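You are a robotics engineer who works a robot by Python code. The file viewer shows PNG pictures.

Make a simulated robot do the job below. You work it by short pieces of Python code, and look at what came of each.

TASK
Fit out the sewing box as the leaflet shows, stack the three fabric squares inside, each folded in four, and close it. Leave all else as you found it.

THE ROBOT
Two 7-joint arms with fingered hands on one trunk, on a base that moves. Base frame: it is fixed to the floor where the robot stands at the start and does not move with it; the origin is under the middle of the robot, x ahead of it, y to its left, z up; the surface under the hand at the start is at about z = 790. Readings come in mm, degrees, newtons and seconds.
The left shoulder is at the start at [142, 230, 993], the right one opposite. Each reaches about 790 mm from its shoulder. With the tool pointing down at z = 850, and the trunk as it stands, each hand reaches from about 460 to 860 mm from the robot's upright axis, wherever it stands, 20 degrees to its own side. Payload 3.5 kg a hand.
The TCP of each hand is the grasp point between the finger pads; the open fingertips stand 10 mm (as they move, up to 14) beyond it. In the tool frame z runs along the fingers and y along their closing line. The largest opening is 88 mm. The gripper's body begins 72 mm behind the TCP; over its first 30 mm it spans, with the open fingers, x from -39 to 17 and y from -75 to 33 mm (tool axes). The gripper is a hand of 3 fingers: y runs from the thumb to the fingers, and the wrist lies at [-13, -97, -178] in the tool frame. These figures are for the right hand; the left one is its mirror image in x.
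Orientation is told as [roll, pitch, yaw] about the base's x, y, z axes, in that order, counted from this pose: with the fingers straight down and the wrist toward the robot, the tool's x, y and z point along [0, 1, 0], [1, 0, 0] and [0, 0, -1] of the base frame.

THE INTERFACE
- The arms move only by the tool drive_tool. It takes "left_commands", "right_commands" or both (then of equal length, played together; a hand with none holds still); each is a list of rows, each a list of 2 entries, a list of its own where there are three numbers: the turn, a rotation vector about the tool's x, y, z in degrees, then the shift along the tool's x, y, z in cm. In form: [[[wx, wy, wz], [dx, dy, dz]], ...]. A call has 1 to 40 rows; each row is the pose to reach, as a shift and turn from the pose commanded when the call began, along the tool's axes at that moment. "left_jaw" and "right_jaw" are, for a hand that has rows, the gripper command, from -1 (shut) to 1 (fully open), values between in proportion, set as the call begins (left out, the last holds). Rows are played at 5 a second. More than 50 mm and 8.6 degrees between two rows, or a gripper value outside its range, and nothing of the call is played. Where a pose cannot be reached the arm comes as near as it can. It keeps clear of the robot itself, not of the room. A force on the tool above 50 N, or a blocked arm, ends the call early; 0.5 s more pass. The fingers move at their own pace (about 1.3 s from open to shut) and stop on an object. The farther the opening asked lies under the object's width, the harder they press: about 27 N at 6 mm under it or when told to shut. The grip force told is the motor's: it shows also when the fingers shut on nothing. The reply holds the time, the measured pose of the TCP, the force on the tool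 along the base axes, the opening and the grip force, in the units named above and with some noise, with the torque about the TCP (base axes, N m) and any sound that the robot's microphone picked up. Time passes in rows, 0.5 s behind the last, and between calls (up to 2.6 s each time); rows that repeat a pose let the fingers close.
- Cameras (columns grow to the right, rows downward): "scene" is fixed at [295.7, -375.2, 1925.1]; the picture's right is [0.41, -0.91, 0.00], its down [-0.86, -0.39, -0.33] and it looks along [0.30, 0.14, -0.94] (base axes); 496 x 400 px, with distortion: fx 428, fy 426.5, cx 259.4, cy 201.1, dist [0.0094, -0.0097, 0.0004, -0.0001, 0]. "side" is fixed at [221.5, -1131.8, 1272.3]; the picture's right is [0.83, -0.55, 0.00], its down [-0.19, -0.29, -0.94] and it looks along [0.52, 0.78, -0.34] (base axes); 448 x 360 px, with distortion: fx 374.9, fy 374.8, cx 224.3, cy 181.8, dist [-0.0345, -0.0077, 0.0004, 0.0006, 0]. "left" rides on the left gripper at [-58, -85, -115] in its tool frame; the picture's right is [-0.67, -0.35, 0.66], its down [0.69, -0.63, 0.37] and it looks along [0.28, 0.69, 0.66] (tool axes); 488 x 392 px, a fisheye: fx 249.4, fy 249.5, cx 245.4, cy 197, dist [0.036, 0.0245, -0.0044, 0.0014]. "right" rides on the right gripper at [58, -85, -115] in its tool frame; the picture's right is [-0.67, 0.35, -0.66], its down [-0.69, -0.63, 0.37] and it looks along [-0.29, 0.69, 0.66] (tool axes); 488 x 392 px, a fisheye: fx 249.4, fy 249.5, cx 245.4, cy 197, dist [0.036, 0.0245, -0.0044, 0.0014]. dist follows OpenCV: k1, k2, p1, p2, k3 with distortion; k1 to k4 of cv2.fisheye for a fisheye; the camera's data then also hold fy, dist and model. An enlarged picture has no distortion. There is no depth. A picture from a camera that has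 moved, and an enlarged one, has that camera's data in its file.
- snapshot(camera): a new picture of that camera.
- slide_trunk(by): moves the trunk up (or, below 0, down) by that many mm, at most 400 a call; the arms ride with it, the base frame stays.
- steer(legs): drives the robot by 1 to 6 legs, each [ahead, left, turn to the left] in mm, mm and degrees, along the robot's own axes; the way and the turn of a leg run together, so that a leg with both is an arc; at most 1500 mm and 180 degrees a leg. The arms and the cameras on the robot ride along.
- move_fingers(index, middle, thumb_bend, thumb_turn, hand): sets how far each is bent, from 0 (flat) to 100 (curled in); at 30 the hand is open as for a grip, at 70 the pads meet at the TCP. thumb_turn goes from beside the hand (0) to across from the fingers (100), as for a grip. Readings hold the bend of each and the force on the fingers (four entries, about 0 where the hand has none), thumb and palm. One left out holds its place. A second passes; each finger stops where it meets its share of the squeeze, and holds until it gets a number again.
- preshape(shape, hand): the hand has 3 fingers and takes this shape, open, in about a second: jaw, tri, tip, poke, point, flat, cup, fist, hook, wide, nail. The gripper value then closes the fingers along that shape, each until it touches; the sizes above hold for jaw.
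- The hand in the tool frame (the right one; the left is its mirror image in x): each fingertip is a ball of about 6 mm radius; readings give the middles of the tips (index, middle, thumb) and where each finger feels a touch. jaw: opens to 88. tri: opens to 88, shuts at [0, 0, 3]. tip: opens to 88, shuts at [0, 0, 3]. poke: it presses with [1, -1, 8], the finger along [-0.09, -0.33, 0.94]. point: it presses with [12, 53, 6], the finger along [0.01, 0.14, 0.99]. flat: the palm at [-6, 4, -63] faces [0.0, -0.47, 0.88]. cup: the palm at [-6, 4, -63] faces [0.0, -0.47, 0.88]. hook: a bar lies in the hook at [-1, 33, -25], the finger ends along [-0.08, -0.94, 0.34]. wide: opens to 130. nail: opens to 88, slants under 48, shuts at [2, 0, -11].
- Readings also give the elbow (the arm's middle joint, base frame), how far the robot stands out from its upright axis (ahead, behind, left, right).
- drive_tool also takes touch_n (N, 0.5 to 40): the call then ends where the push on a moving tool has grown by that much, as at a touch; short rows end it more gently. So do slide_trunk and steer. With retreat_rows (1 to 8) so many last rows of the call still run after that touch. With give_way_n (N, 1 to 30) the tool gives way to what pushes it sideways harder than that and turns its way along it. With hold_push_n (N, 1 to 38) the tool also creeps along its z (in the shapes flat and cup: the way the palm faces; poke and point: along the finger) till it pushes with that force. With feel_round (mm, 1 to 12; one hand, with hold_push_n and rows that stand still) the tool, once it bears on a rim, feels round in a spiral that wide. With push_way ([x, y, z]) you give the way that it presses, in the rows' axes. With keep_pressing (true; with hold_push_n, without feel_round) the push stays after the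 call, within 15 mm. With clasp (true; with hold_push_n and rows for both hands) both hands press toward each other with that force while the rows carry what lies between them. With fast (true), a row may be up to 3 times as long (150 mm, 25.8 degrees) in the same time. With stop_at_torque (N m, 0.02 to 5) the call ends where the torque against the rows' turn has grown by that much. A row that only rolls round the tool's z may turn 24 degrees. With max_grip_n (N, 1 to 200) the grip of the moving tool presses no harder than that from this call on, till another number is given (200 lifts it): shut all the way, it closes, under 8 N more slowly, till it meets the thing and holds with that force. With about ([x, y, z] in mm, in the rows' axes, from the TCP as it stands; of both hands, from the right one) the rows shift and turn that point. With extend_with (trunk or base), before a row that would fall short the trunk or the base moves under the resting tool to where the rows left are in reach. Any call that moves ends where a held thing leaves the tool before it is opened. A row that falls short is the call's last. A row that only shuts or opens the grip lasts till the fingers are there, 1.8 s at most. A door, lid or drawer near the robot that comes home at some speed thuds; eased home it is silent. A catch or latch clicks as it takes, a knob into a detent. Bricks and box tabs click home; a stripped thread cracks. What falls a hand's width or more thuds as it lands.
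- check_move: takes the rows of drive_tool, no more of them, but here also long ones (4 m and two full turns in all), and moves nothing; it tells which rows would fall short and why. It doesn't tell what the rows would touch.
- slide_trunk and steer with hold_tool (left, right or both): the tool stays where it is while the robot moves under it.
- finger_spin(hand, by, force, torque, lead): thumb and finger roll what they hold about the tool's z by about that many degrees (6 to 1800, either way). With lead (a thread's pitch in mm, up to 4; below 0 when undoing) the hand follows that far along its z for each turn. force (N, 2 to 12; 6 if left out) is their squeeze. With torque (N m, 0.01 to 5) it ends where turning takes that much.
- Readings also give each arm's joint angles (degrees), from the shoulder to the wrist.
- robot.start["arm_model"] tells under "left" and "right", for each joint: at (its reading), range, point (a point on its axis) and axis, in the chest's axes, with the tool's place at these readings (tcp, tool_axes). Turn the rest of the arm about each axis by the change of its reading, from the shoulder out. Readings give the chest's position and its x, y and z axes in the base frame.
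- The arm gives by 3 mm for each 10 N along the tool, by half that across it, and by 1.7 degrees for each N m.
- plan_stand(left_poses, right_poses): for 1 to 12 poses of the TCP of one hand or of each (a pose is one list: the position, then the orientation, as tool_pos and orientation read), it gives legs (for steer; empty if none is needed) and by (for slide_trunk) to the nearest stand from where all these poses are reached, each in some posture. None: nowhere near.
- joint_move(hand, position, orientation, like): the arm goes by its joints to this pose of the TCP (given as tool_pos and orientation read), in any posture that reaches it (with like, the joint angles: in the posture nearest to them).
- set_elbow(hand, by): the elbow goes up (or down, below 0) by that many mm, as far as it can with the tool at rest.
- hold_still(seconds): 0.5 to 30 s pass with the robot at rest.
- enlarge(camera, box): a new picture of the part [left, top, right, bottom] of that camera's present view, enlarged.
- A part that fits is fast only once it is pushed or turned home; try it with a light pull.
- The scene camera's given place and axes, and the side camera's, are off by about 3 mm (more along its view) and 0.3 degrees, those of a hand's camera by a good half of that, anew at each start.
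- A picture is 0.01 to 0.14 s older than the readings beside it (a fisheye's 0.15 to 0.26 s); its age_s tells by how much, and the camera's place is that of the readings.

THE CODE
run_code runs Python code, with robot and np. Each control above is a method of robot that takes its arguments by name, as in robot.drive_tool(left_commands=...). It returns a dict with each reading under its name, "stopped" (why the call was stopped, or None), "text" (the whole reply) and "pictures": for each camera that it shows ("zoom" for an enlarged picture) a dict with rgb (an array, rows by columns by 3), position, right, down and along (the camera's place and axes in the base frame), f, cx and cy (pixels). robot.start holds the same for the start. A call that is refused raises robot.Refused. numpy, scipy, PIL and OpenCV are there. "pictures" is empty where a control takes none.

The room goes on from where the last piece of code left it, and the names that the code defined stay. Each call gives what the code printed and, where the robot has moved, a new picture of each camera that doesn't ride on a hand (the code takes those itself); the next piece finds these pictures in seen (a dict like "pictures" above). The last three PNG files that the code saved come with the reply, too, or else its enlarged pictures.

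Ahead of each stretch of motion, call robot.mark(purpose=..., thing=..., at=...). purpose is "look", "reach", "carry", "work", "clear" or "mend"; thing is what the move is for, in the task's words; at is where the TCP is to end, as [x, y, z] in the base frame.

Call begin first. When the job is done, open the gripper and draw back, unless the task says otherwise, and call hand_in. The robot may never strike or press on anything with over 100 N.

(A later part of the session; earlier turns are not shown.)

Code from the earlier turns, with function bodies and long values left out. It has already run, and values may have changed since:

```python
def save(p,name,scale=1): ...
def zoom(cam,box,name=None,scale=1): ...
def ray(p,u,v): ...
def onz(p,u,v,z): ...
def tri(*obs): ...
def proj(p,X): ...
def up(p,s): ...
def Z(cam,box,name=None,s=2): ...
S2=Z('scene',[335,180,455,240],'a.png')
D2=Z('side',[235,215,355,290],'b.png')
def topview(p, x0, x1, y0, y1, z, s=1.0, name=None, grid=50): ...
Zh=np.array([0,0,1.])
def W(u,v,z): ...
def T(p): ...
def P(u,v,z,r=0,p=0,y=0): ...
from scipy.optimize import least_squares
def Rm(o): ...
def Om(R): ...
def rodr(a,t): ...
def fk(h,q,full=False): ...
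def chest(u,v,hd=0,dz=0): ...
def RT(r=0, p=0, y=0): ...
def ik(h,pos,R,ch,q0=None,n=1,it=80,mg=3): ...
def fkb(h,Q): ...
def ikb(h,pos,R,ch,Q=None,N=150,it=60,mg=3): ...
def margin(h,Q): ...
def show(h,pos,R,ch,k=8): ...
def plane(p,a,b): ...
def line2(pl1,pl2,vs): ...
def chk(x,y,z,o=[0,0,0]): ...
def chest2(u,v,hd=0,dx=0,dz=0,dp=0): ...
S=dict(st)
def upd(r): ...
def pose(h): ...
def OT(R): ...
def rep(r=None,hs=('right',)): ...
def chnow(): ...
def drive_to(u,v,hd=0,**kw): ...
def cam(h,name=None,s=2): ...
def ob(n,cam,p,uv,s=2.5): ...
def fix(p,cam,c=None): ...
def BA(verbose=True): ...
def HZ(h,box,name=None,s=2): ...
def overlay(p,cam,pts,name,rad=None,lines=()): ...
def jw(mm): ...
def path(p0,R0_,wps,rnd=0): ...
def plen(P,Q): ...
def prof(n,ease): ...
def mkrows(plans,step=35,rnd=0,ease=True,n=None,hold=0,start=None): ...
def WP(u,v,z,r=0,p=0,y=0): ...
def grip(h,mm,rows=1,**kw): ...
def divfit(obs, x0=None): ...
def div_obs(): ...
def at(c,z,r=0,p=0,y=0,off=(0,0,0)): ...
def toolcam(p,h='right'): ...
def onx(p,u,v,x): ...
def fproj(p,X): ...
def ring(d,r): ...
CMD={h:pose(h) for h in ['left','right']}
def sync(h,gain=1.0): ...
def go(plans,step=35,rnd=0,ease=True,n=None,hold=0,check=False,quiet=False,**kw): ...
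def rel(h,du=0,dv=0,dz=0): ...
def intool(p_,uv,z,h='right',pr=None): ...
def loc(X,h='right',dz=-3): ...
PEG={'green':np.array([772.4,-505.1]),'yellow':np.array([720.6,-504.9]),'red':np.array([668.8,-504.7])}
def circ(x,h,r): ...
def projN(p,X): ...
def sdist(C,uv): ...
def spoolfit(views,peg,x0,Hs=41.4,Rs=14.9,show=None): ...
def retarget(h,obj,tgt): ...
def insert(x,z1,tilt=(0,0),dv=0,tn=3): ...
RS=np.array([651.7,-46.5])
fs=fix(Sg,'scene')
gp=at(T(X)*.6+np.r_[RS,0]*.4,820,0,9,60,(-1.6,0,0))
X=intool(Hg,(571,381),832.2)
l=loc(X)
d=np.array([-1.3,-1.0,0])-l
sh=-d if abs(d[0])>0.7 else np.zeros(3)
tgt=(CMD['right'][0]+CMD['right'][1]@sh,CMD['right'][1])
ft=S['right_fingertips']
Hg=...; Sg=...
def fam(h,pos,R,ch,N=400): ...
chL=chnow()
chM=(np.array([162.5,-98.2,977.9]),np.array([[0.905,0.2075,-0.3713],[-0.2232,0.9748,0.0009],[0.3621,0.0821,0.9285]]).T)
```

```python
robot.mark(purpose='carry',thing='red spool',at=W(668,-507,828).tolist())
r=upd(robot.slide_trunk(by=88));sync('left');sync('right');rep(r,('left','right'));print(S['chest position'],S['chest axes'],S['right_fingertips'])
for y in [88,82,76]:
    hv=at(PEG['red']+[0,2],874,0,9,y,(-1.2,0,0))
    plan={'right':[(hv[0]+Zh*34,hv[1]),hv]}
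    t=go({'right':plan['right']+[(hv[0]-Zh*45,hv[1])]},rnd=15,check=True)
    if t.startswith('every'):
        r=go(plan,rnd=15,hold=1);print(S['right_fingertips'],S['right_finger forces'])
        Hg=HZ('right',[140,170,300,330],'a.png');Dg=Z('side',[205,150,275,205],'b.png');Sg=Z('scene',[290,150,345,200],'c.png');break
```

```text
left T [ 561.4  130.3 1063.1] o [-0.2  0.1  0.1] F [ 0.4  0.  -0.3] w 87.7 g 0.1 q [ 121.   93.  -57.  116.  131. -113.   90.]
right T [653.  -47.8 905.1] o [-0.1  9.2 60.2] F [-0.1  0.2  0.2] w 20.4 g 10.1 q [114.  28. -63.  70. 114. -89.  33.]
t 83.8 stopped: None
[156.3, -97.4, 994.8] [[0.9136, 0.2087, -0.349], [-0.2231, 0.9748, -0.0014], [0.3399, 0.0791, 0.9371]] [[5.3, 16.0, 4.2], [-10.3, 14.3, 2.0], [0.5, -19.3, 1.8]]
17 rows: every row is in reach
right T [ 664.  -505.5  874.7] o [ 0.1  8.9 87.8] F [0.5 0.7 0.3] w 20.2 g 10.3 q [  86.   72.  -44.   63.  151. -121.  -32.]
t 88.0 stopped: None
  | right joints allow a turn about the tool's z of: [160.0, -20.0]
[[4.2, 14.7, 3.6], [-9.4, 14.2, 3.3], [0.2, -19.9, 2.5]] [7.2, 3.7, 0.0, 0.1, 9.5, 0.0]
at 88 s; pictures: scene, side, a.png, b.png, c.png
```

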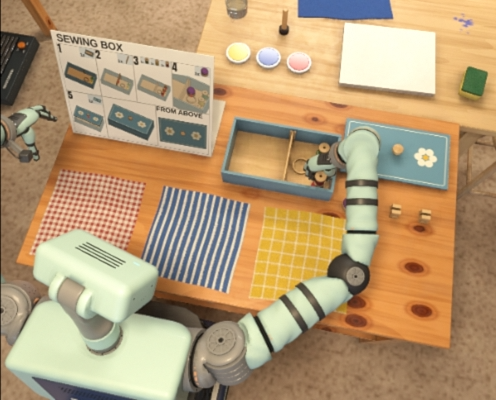

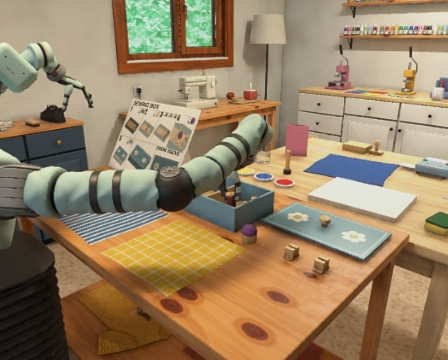

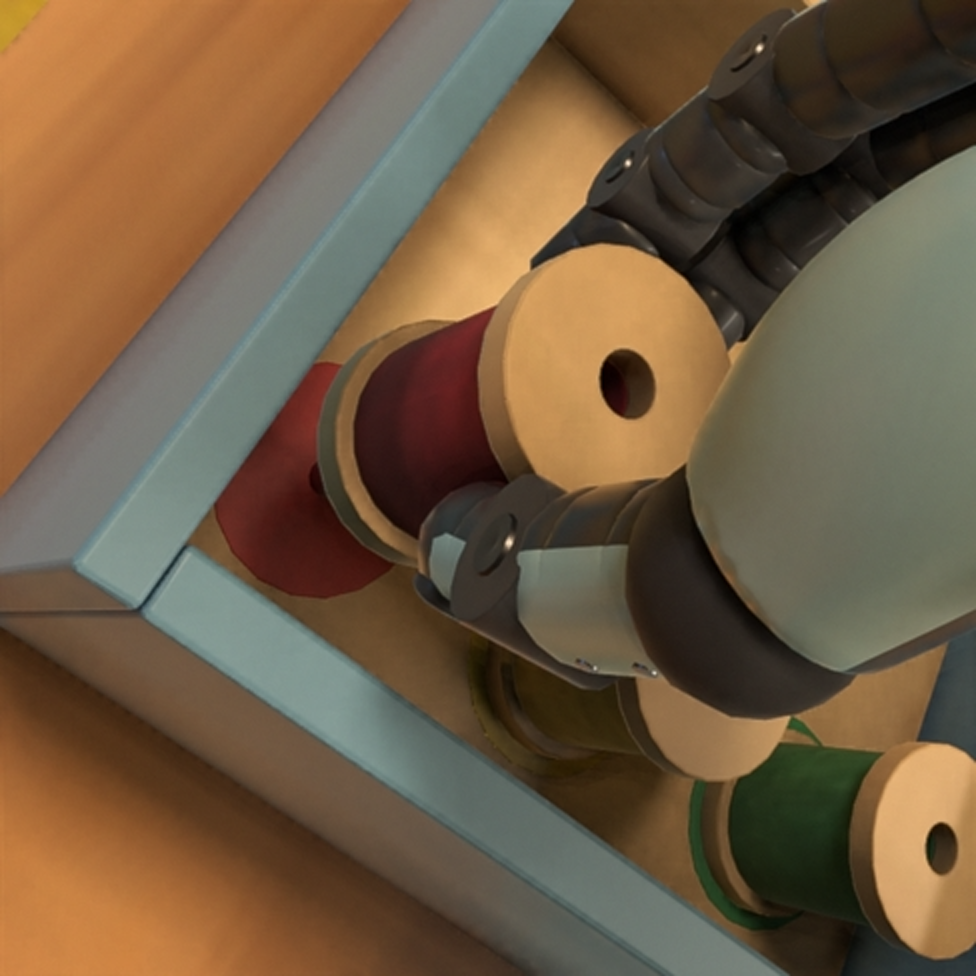

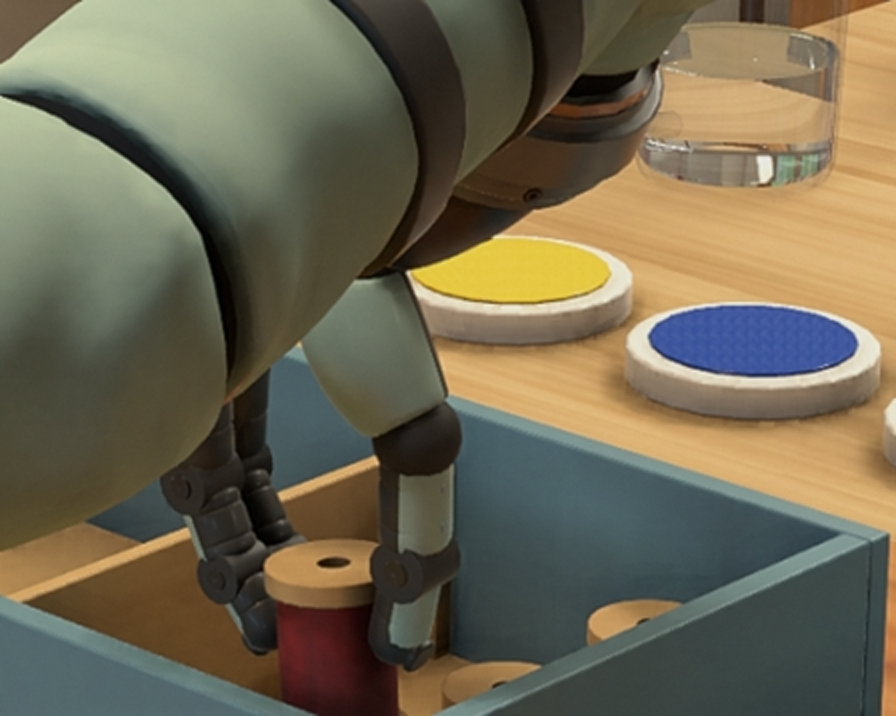

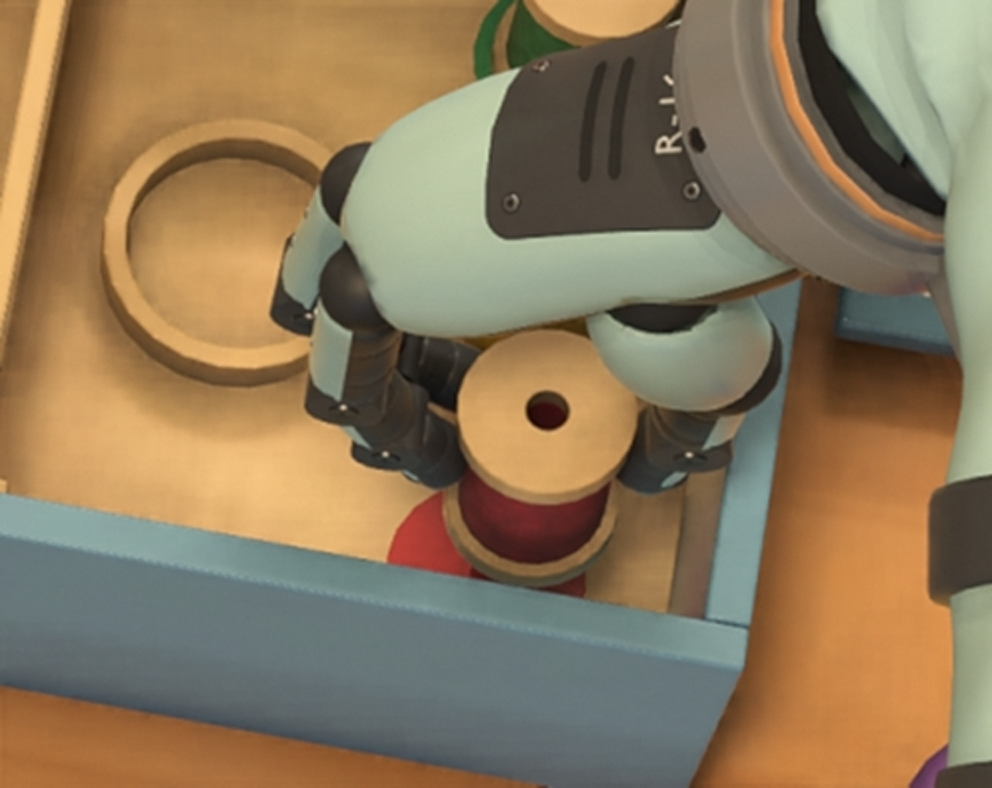

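```python
x=spoolfit([(fix(Hg,'right'),dict(hole=(627,384),top=[(500,370),(510,430),(535,472),(530,280),(610,244),(700,295)],topl=[(478,380),(488,440)],bot=[(318,440),(330,500),(365,547),(410,568)],base=(326,479)),3),
 (fix(Sg,'scene'),dict(hole=(547,411),top=[(457,408),(547,492),(520,334)],bot=[(530,588),(490,580),(575,578)]),2.5),
 (fix(Dg,'side'),dict(hole=(334,563),top=[(264,568),(330,540)]),2.5)],PEG['red'],[666,-506,845,0,0],Hs=41.7)
print(T(onz(fix(Hg,'right'),941,848,839)),T(onz(fix(Hg,'right'),74,566,862.1)),T(onz(fix(Sg,'scene'),744,665,862.1)))
```

```text
spool bottom [ 663.4 -509.3  844.7] tilt [-3.5 -0.1] peg [ 669.2 -506.1] offset [-5.8 -3.1] dims [41.7 15. ] cam [-0.7 -1.  -0.5  0.4  0.   0.1 -0.1  0.1  0.1] rms 0.53
[ 774.3 -505.6  839. ] [ 634.5 -545.3  862.1] [ 633.8 -547.5  862.1]
at 88 s; pictures: none, as the robot has not moved
```

```python
x[6]-=0.4
r=insert(x,795,tilt=(-2.3,0))
Hg=HZ('right',[140,170,300,330],'a.png');Sg=Z('scene',[290,150,345,200],'c.png')
```

```text
right T [ 670.  -502.8  825.9] o [ 0.3  7.6 87.8] F [-0.5 -1.2 -0.4] w 19.9 g 10.1 q [  81.   69.  -42.   61.  146. -115.  -38.]
t 91.5 stopped: stopped in row 13 (right hand): the force on the tool changed by as much as was asked; the commanded pose now lies on the row's line, as far along as the tool got
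  | right joints allow a turn about the tool's z of: [160.0, -30.0]
  | stopped in row 13 (right hand): the force on the tool changed by as much as was asked; the commanded pose now lies on the row's line, as far along as the tool got
at 91 s; pictures: scene, side, a.png, c.png
```

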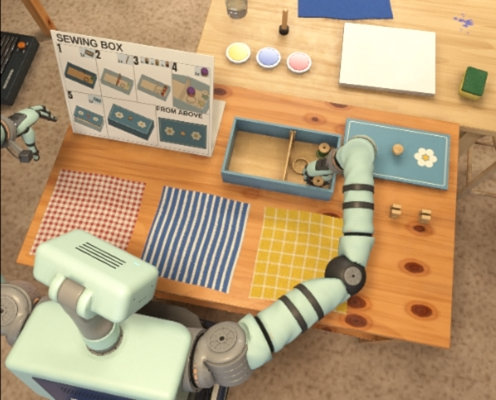

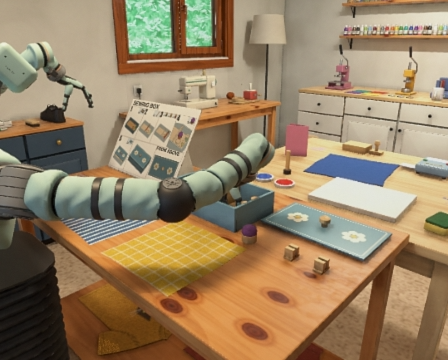

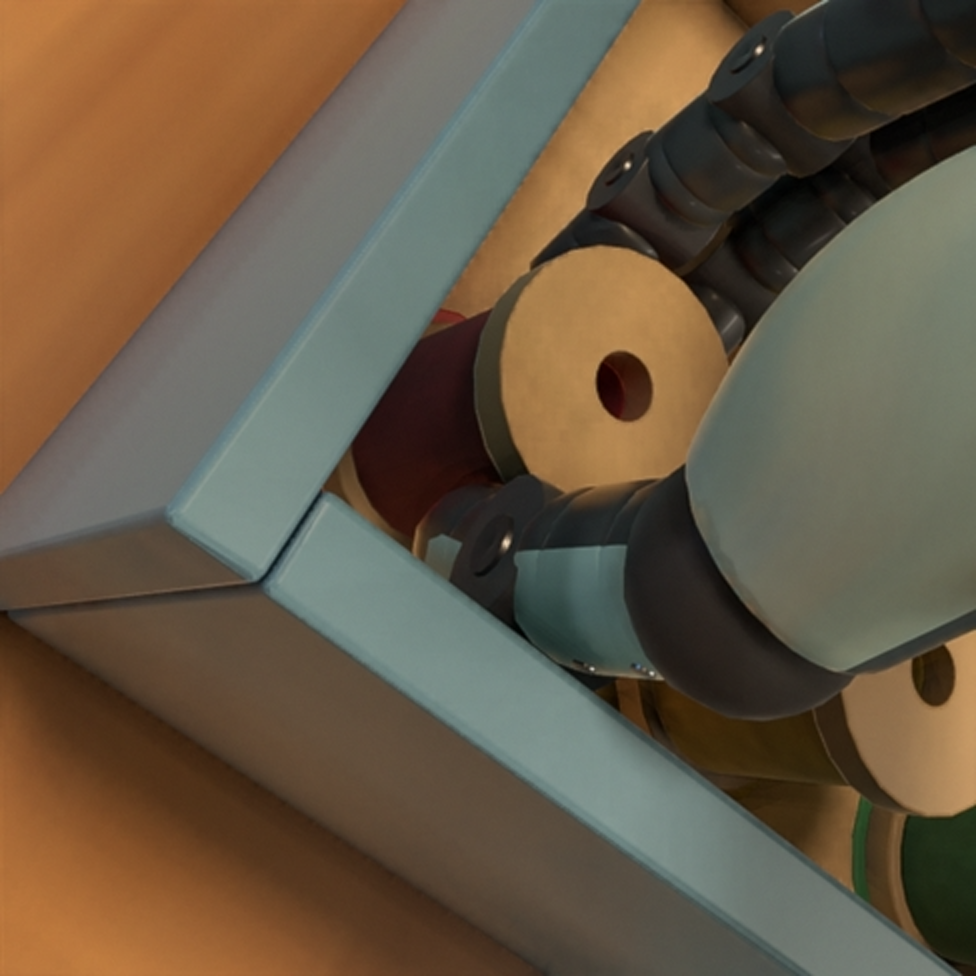

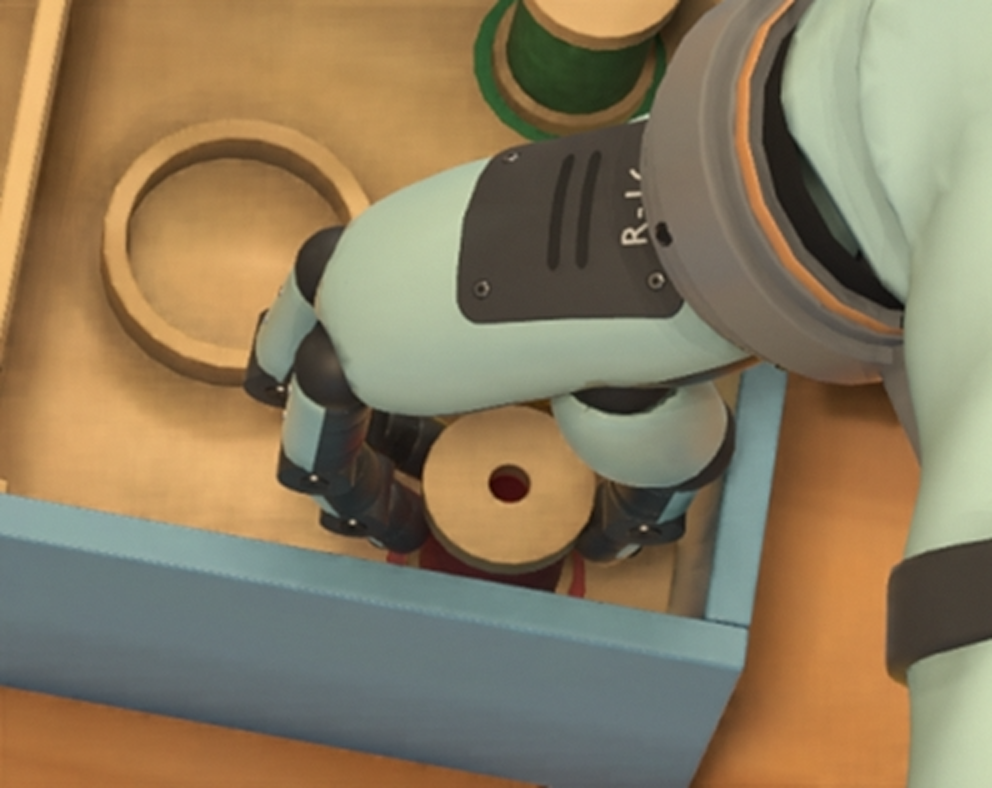

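```python
f2=fix(S2,'scene');g2=fix(D2,'side')
x_,e=tri((f2,129,339),(g2,107,200));print(T(x_),e,'dia',np.linalg.norm(onz(f2,68,339,x_[2])-onz(f2,190,339,x_[2])),'base front',T(onz(f2,112,419,791)),T(onz(g2,105,292,791)))
PC=T(x_)[:2]
robot.mark(purpose='clear',thing='red spool',at=W(670,-503,885).tolist())
r=grip('right',33)
r=go({'right':[rel('right',0,0,26)]},n=3,ease=False,quiet=True);print(r['stopped'],S['right_finger forces'])
robot.mark(purpose='reach',thing='pincushion',at=W(*PC,811).tolist())
gp=at(PC,811,0,0,0,(-1.5,0,0))
plan={'right':[WP(668,-506,895,0,6,80),(gp[0]+Zh*85,RT(0,0,8)),(gp[0]+Zh*48,gp[1])]}
t=go(plan,rnd=15,step=38,check=True)
if t.startswith('every'):
    r=go(plan,rnd=15,step=38,hold=1,right_jaw=jw(64))
    Hg=HZ('right',[140,170,300,330],'a.png');Sg=Z('scene',[270,115,350,205],'b.png')
```

```text
[ 628.4 -603.2  817.3] [0.07876658883020864, 0.07876658883034071] dia 40.35723694334148 base front [ 609.  -604.9  791. ] [ 614.7 -614.5  791. ]
right T [ 670.5 -502.2  825.8] o [ 0.3  7.6 87.8] F [ 0.1 -0.2  0. ] w 32.4 g 0.0 q [  81.   69.  -42.   61.  146. -115.  -38.]
t 92.7 stopped: None
  | right joints allow a turn about the tool's z of: [160.0, -30.0]
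[[5.7, 21.7, 4.1], [-8.7, 22.3, 3.2], [0.2, -23.6, 2.9]] [0.1, 0.0, 0.0, 0.0, 0.1, 0.1]
None [0.0, 0.0, 0.0, 0.0, 0.0, 0.1]
15 rows: every row is in reach
right T [ 630.  -601.1  859. ] o [0.3 0.  0. ] F [ 0.2 -0.   0.9] w 65.7 g 0.0 q [ 60. 105. -42.  98. 108. -57.  34.]
t 97.0 stopped: None
  | right joints allow a turn about the tool's z of: [90.0, -90.0]
at 97 s; pictures: scene, side, a.png, b.png
```

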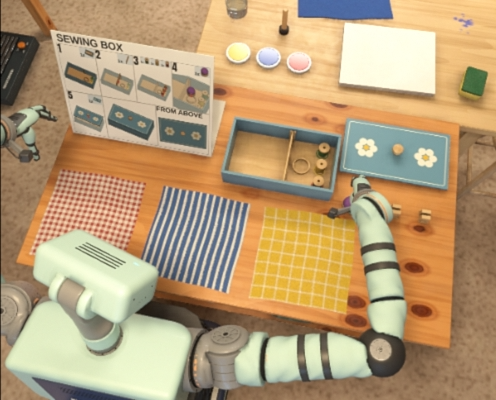

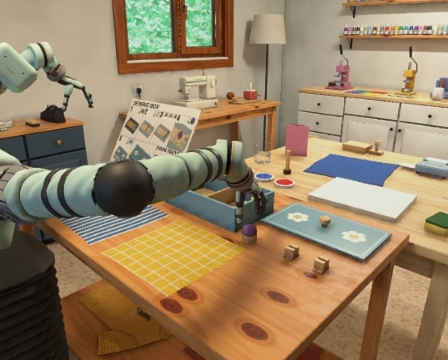

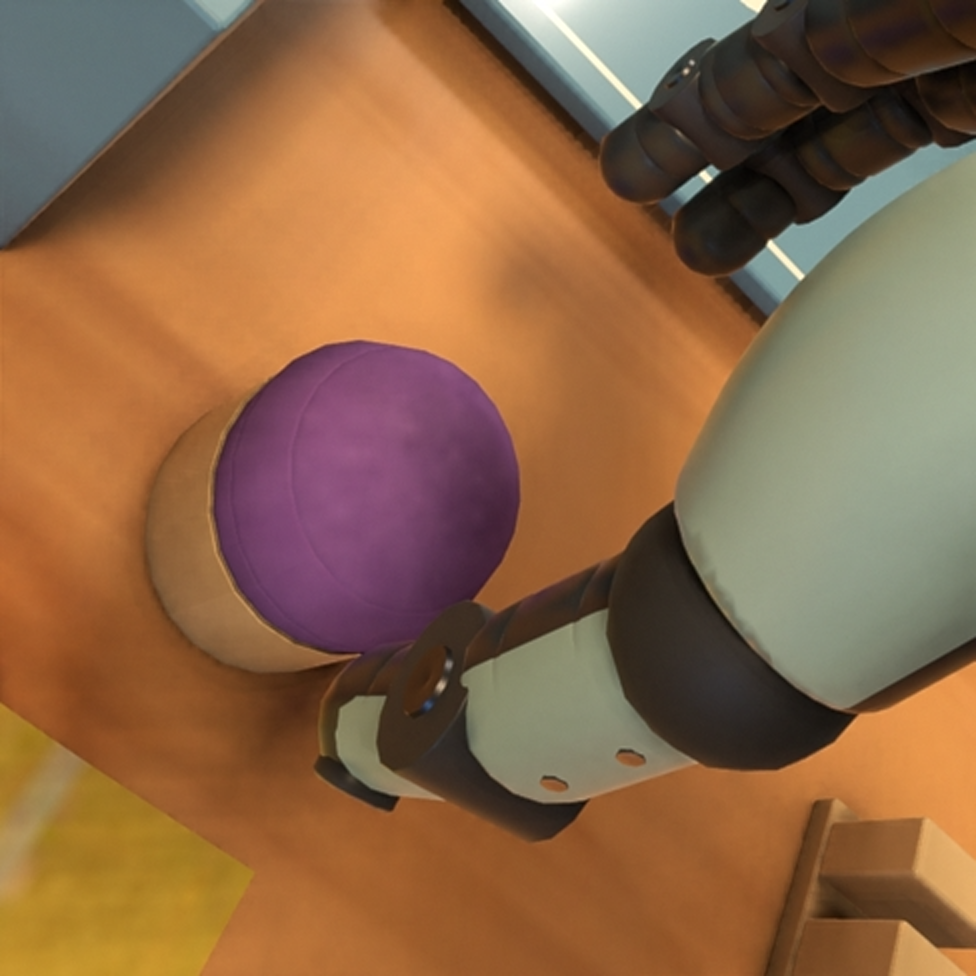

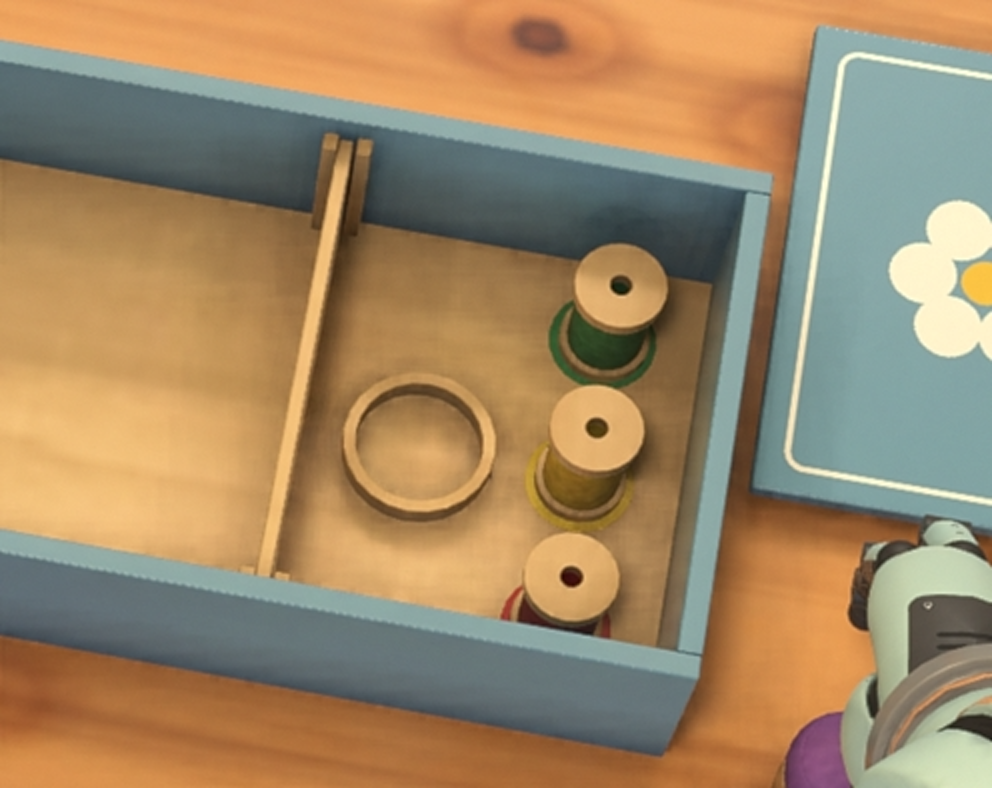

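```python
def circfit(P,r=None):
    P=np.array(P)[:,:2];f=lambda x:np.linalg.norm(P-x[:2],axis=1)-(r or x[2]);s=least_squares(f,np.r_[P.mean(0)+[8,-8],20]);return s.x,np.abs(s.fun).max()
b=[T(intool(Hg,uv,791)) for uv in [(146,530),(158,590),(190,640),(230,665),(270,673)]]
t_=[T(intool(Hg,uv,811)) for uv in [(211,490),(218,555),(250,612),(295,645),(225,440),(345,655)]]
print(circfit(b),circfit(b,20),circfit(t_),circfit(t_,20),T(CMD['right'][0]))
PC2=(circfit(b,20)[0][:2]+circfit(t_,20)[0][:2]+PC)/3
gp=at(PC2,811,0,0,0,(-1.5,0,0))
r=go({'right':[gp]},n=6,hold=1)
Hg=HZ('right',[150,170,310,330],'a.png')
```

```text
(array([ 626.9, -603.4,   19.6]), np.float64(0.10904402155579973)) (array([ 627.4, -603.5,   20. ]), np.float64(0.14229903880360695)) (array([ 626. , -603.1,   18.9]), np.float64(0.0260085070482603)) (array([ 627.3, -603.7,   20. ]), np.float64(0.35424596986835866)) [ 628.8 -601.6  859. ]
right T [ 628.5 -601.6  810.6] o [ 0.1 -0.1  0.2] F [-0.9 -0.1  0.6] w 65.7 g 0.0 q [ 55. 103. -44.  99. 101. -49.  34.]
t 98.7 stopped: None
  | right joints allow a turn about the tool's z of: [90.0, -100.0]
at 99 s; pictures: scene, side, a.png
```

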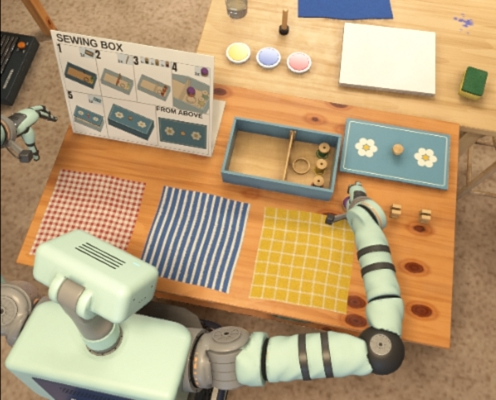

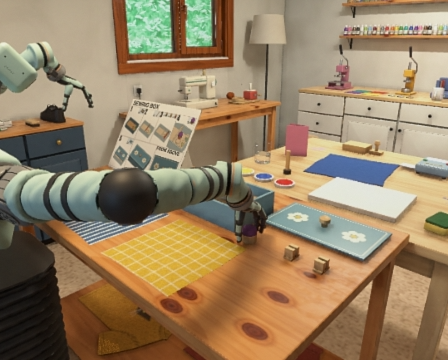

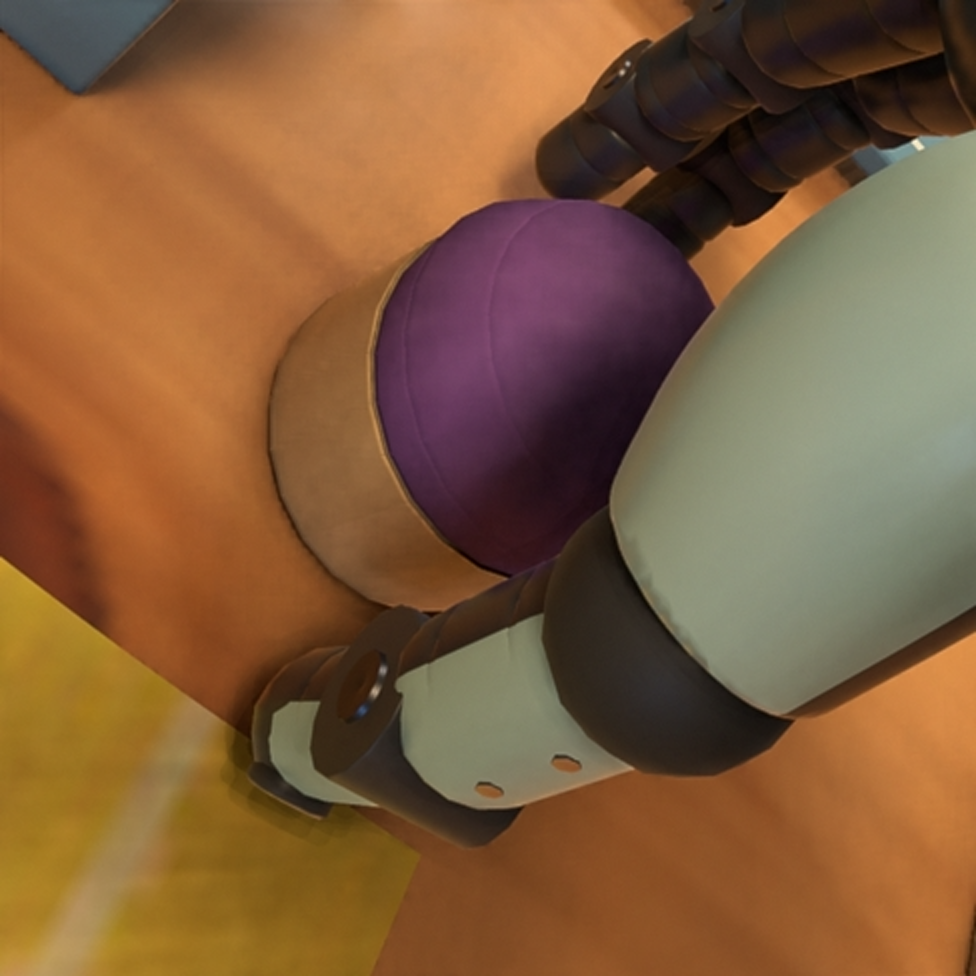

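```python
b=[T(intool(Hg,uv,791)) for uv in [(269,420),(280,490),(310,550),(360,595),(275,370)]]
c_=circfit(b,19.6)[0];l=loc(W(c_[0],c_[1],0));print(circfit(b),l)
d=np.array([-1.5,-0.5,0])-l;d[2]=0;sh=-d if abs(d[0])>1 else np.zeros(3);print(sh)
tgt=(CMD['right'][0]+CMD['right'][1]@sh,CMD['right'][1])
r=go({'right':[tgt]},n=1,hold=6,right_jaw=-1,max_grip_n=10);print(S['right_fingertips'],S['right_finger forces'])
Hg=HZ('right',[150,170,310,330],'a.png')
ft=S['right_fingertips'];RING=np.array([720.9,-452.6])
if S['right_finger_force']>5 and abs(ft[0][1]-ft[1][1])<4:
    robot.mark(purpose='carry',thing='pincushion',at=W(*RING,818).tolist())
    hv=at(RING,842,0,0,0,(-1.5,0,0))
    plan={'right':[rel('right',0,0,90),(hv[0]+Zh*58,hv[1]),hv]}
    t=go(plan,rnd=18,check=True)
    if t.startswith('every'):
        r=go(plan,rnd=18,hold=1,step=30);print(S['right_fingertips'],S['right_finger forces'])
        Hg=HZ('right',[140,170,300,330],'a.png');Dg=Z('side',[205,150,275,205],'b.png');Sg=Z('scene',[275,140,330,190],'c.png')
```

```text
(array([ 630.6, -604.7,   21.2]), np.float64(0.09723964282863662)) [-1.8  1.2  3. ]
[0. 0. 0.]
right T [ 628.6 -601.5  810.7] o [ 0.1 -0.1  0.2] F [ 0.6  0.2 -0.6] w 31.7 g 7.2 q [ 55. 103. -44.  99. 101. -49.  34.]
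t 101.4 stopped: None
  | right joints allow a turn about the tool's z of: [90.0, -100.0]
[[5.7, 20.7, 3.8], [-8.9, 19.4, 3.7], [0.1, -25.6, 3.0]] [3.6, 3.4, 0.0, 0.0, 7.5, 0.0]
11 rows: every row is in reach
right T [ 719.9 -451.7  842.6] o [ 0.1 -0.1  0.2] F [ 0.2  0.6 -1.1] w 31.1 g 6.4 q [ 79.  75. -47.  93.  89. -80.  61.]
t 104.4 stopped: None
  | right joints allow a turn about the tool's z of: [90.0, -100.0]
[[5.2, 19.7, 3.5], [-9.9, 19.8, 3.9], [0.3, -26.2, 2.7]] [3.8, 3.8, 0.0, 0.1, 7.4, 0.0]
at 104 s; pictures: scene, side, a.png, b.png, c.png
```

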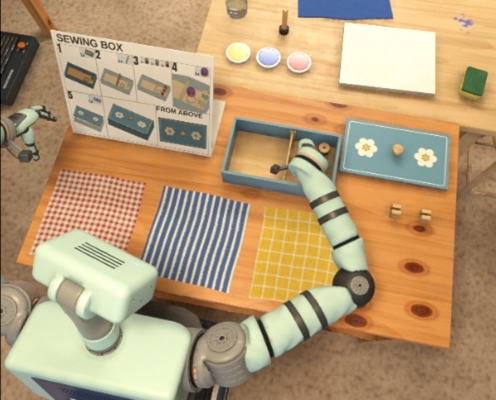

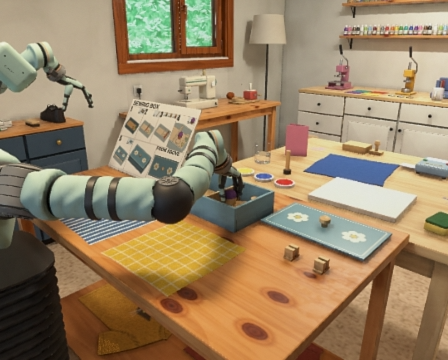

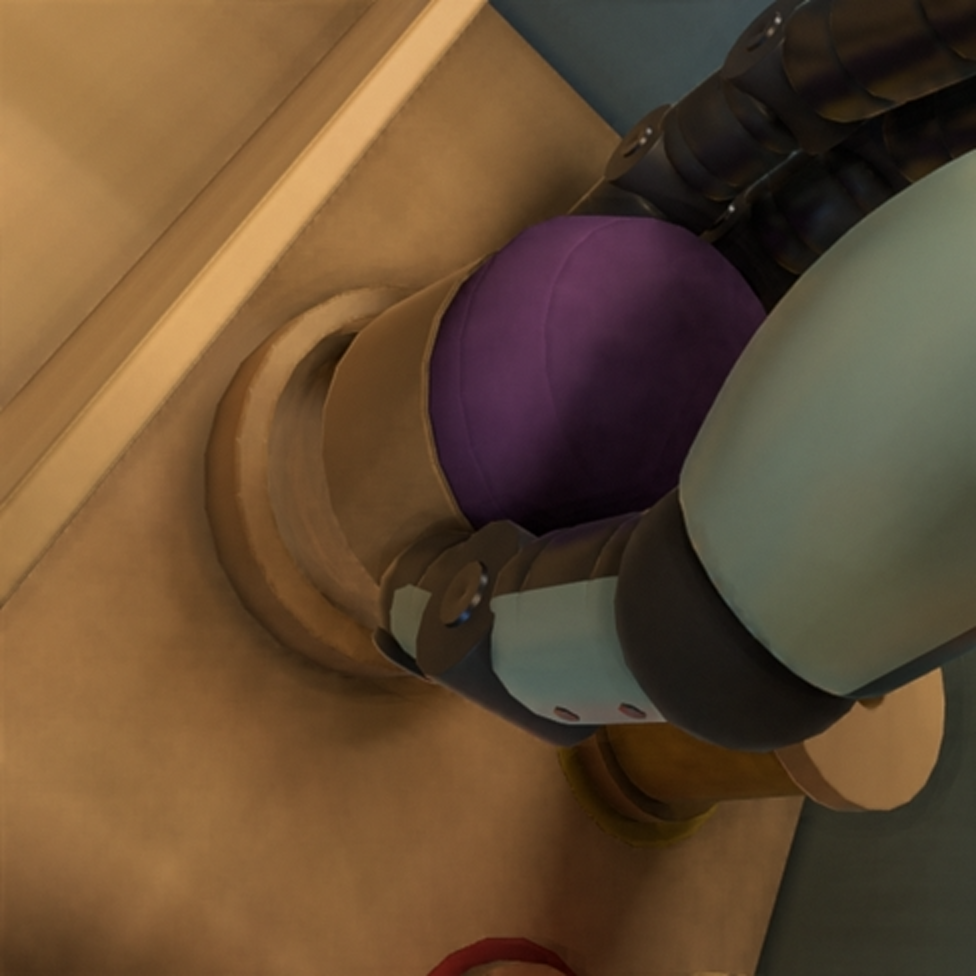

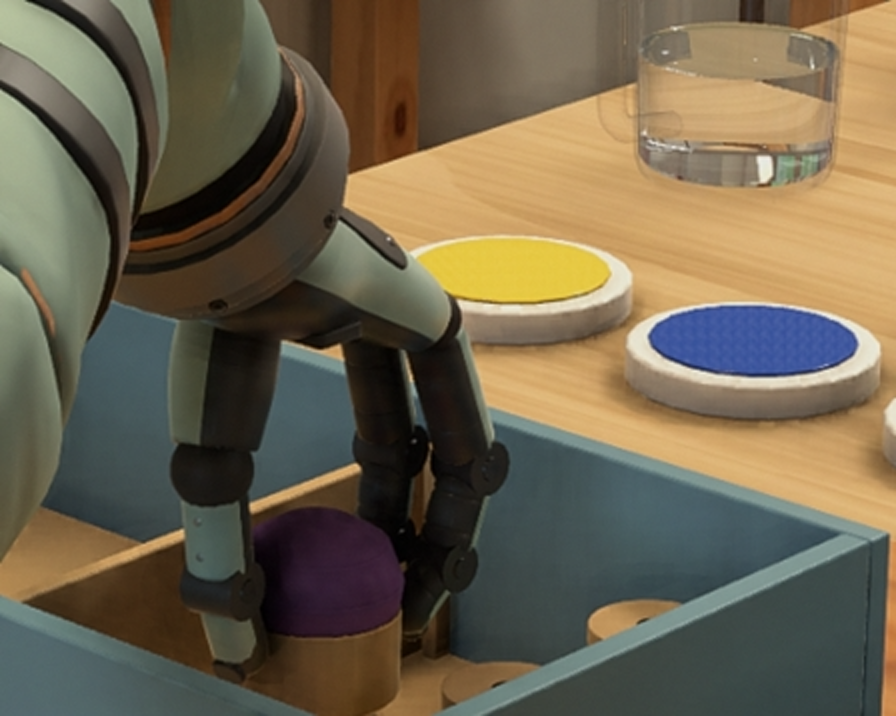

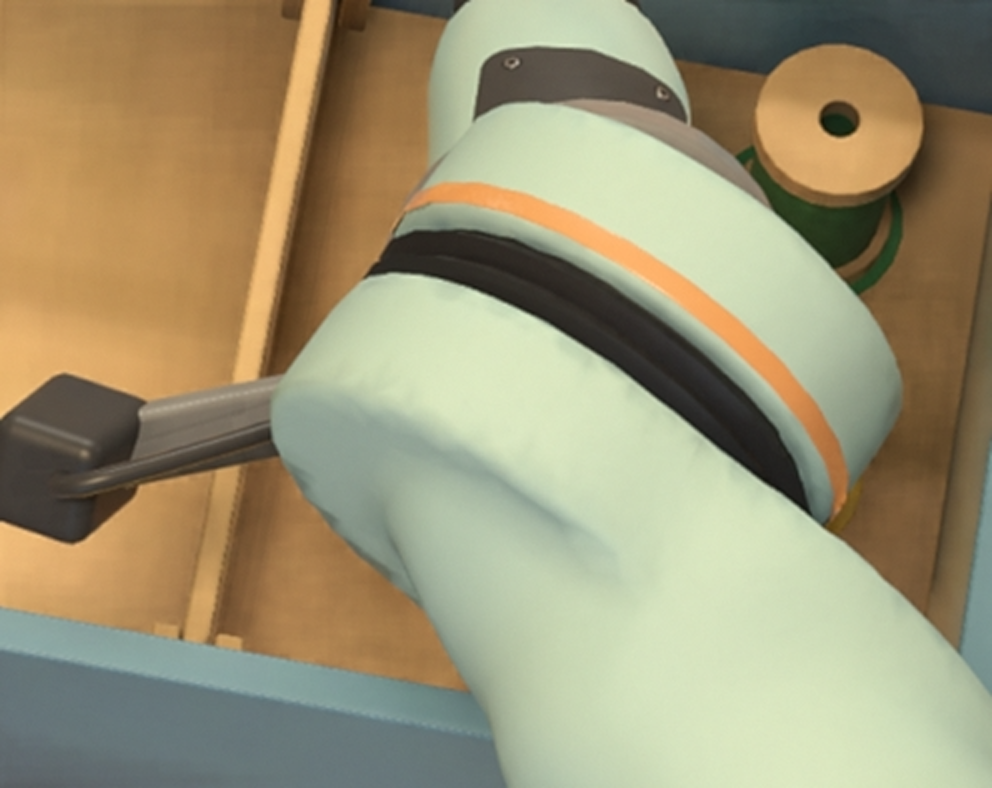

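```python
zb=CMD['right'][0][2]-19.7
b=[T(intool(Hg,uv,zb)) for uv in [(323,430),(328,500),(350,550),(377,585),(335,370)]]
ro=[T(intool(Hg,uv,797.3)) for uv in [(205,480),(215,555),(250,615),(300,657),(360,678)]]
print('cushion',circfit(b),circfit(b,19.6));print('ring out',circfit(ro),circfit(ro,25.2))
for z in (804,806,808):
    ri=[T(intool(Hg,uv,z)) for uv in [(268,470),(278,530),(305,580),(350,617),(275,410),(310,350)]];print(z,circfit(ri),circfit(ri,21.1))
fd=fix(Dg,'side');print(T(tri((fd,326,578),(fix(Hg,'right'),600,380))[0]), T(CMD['right'][0]))
```

```text
cushion (array([ 719.6, -453.8,   20.7]), np.float64(0.17469245787157917)) (array([ 718.8, -453. ,   20. ]), np.float64(0.24249990995034665))
ring out (array([ 721.5, -454.2,   24.2]), np.float64(0.1659652413798547)) (array([ 722.5, -454.4,   20. ]), np.float64(0.22122285815054354))
804 (array([ 723.2, -455. ,   21.1]), np.float64(0.1716856324564553)) (array([ 723.2, -455.1,   20. ]), np.float64(0.17152187711841194))
806 (array([ 722. , -454.3,   20.8]), np.float64(0.16943404659999217)) (array([ 722.3, -454.5,   20. ]), np.float64(0.2115193609131829))
808 (array([ 720.9, -453.5,   20.5]), np.float64(0.1671824607922936)) (array([ 721.4, -454. ,   20. ]), np.float64(0.283870002189861))
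[ 722.3 -450.2  848.8] [ 720.6 -451.3  842.1]
at 104 s; pictures: none, as the robot has not moved
```

```python
t1=rel('right',3.3,-1.3,-9);rows=mkrows({'right':[t1]},n=3,ease=False,start=CMD)['right_commands']
for k in range(1,7):
    tk=(t1[0]-Zh*3*k,t1[1]);rows+=mkrows({'right':[tk]},n=1,start=CMD)['right_commands']
r=upd(robot.drive_tool(right_commands=rows,touch_n=3));CMD['right']=tk;sync('right',1.0 if r['stopped'] else .25);rep(r);print(S['right_finger forces'])
Hg=HZ('right',[140,170,300,330],'a.png')
```

```text
right T [ 722.8 -451.5  814.9] o [-0.2  0.1  0. ] F [0.7 0.2 1.8] w 31.2 g 8.9 q [ 77.  73. -48.  92.  85. -77.  61.]
t 106.6 stopped: None
  | right joints allow a turn about the tool's z of: [90.0, -90.0]
[5.0, 4.7, 0.0, 0.1, 9.3, 0.0]
at 107 s; pictures: scene, side, a.png
```

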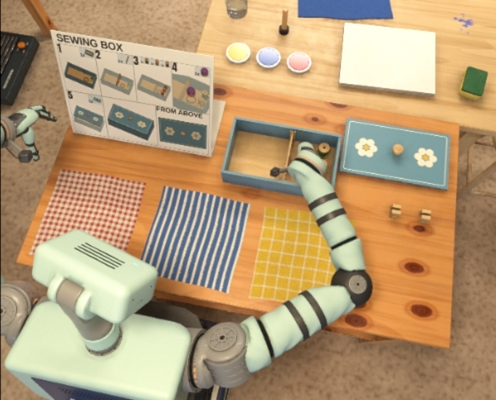

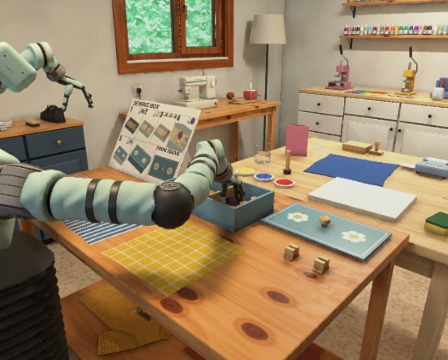

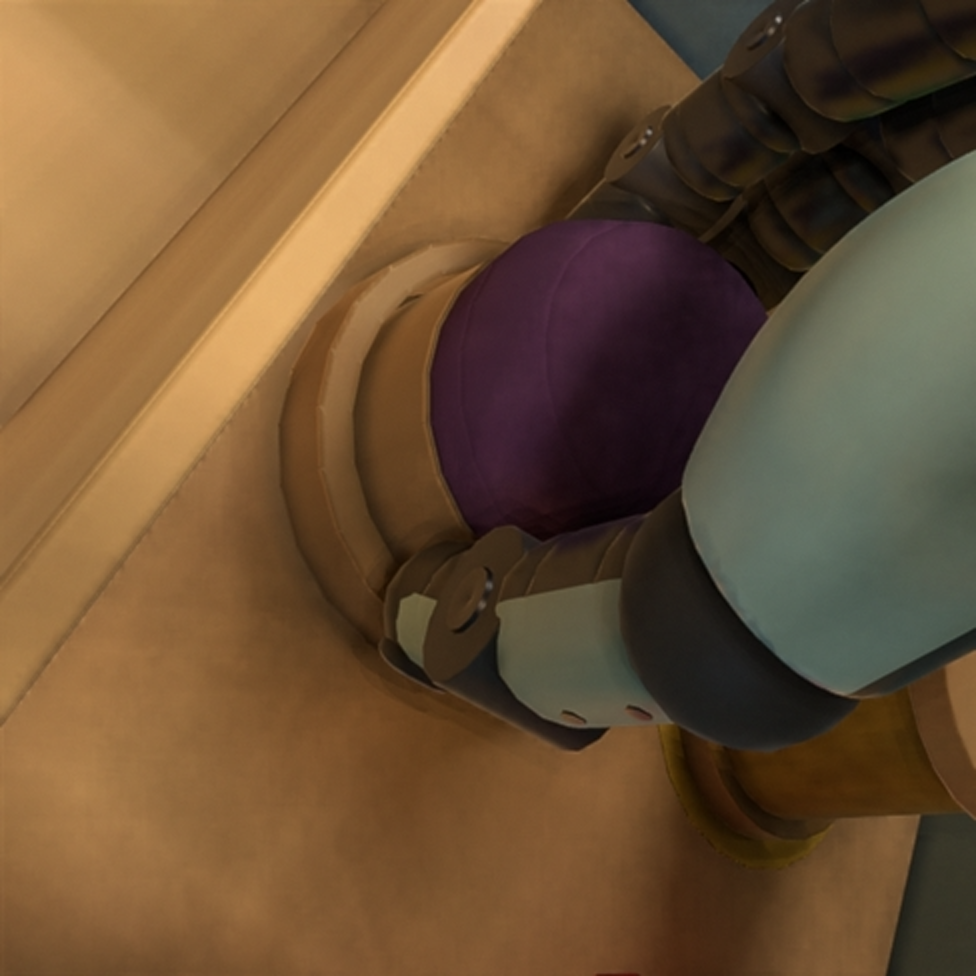

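```python
robot.mark(purpose='clear',thing='pincushion',at=W(680,-400,905).tolist())
r=grip('right',52)
r=go({'right':[rel('right',0,0,80),WP(660,-400,905,0,0,10)]},rnd=20,step=30)
Sg=Z('scene',[270,115,350,205],'a.png');Sr=Z('scene',[25,160,155,265],'b.png');Sb=Z('scene',[130,180,260,295],'c.png')
```

```text
right T [ 724.9 -450.9  815.3] o [-0.3  0.1  0. ] F [ 0.3 -1.4 -0.8] w 51.9 g 0.0 q [ 77.  73. -48.  92.  85. -77.  61.]
t 107.8 stopped: None
  | right joints allow a turn about the tool's z of: [90.0, -90.0]
[[4.7, 31.0, 3.1], [-9.2, 31.8, 3.5], [-0.1, -32.8, 2.5]] [0.0, 0.0, 0.0, 0.0, 0.1, 0.0]
right T [ 659.5 -398.8  905.3] o [-0.2 -0.3  9.6] F [-0.7  0.2  0.2] w 52.6 g 0.0 q [ 84.  81. -44. 108. 100. -88.  65.]
t 109.6 stopped: None
  | right joints allow a turn about the tool's z of: [80.0, -90.0]
at 110 s; pictures: scene, side, a.png, b.png, c.png
```

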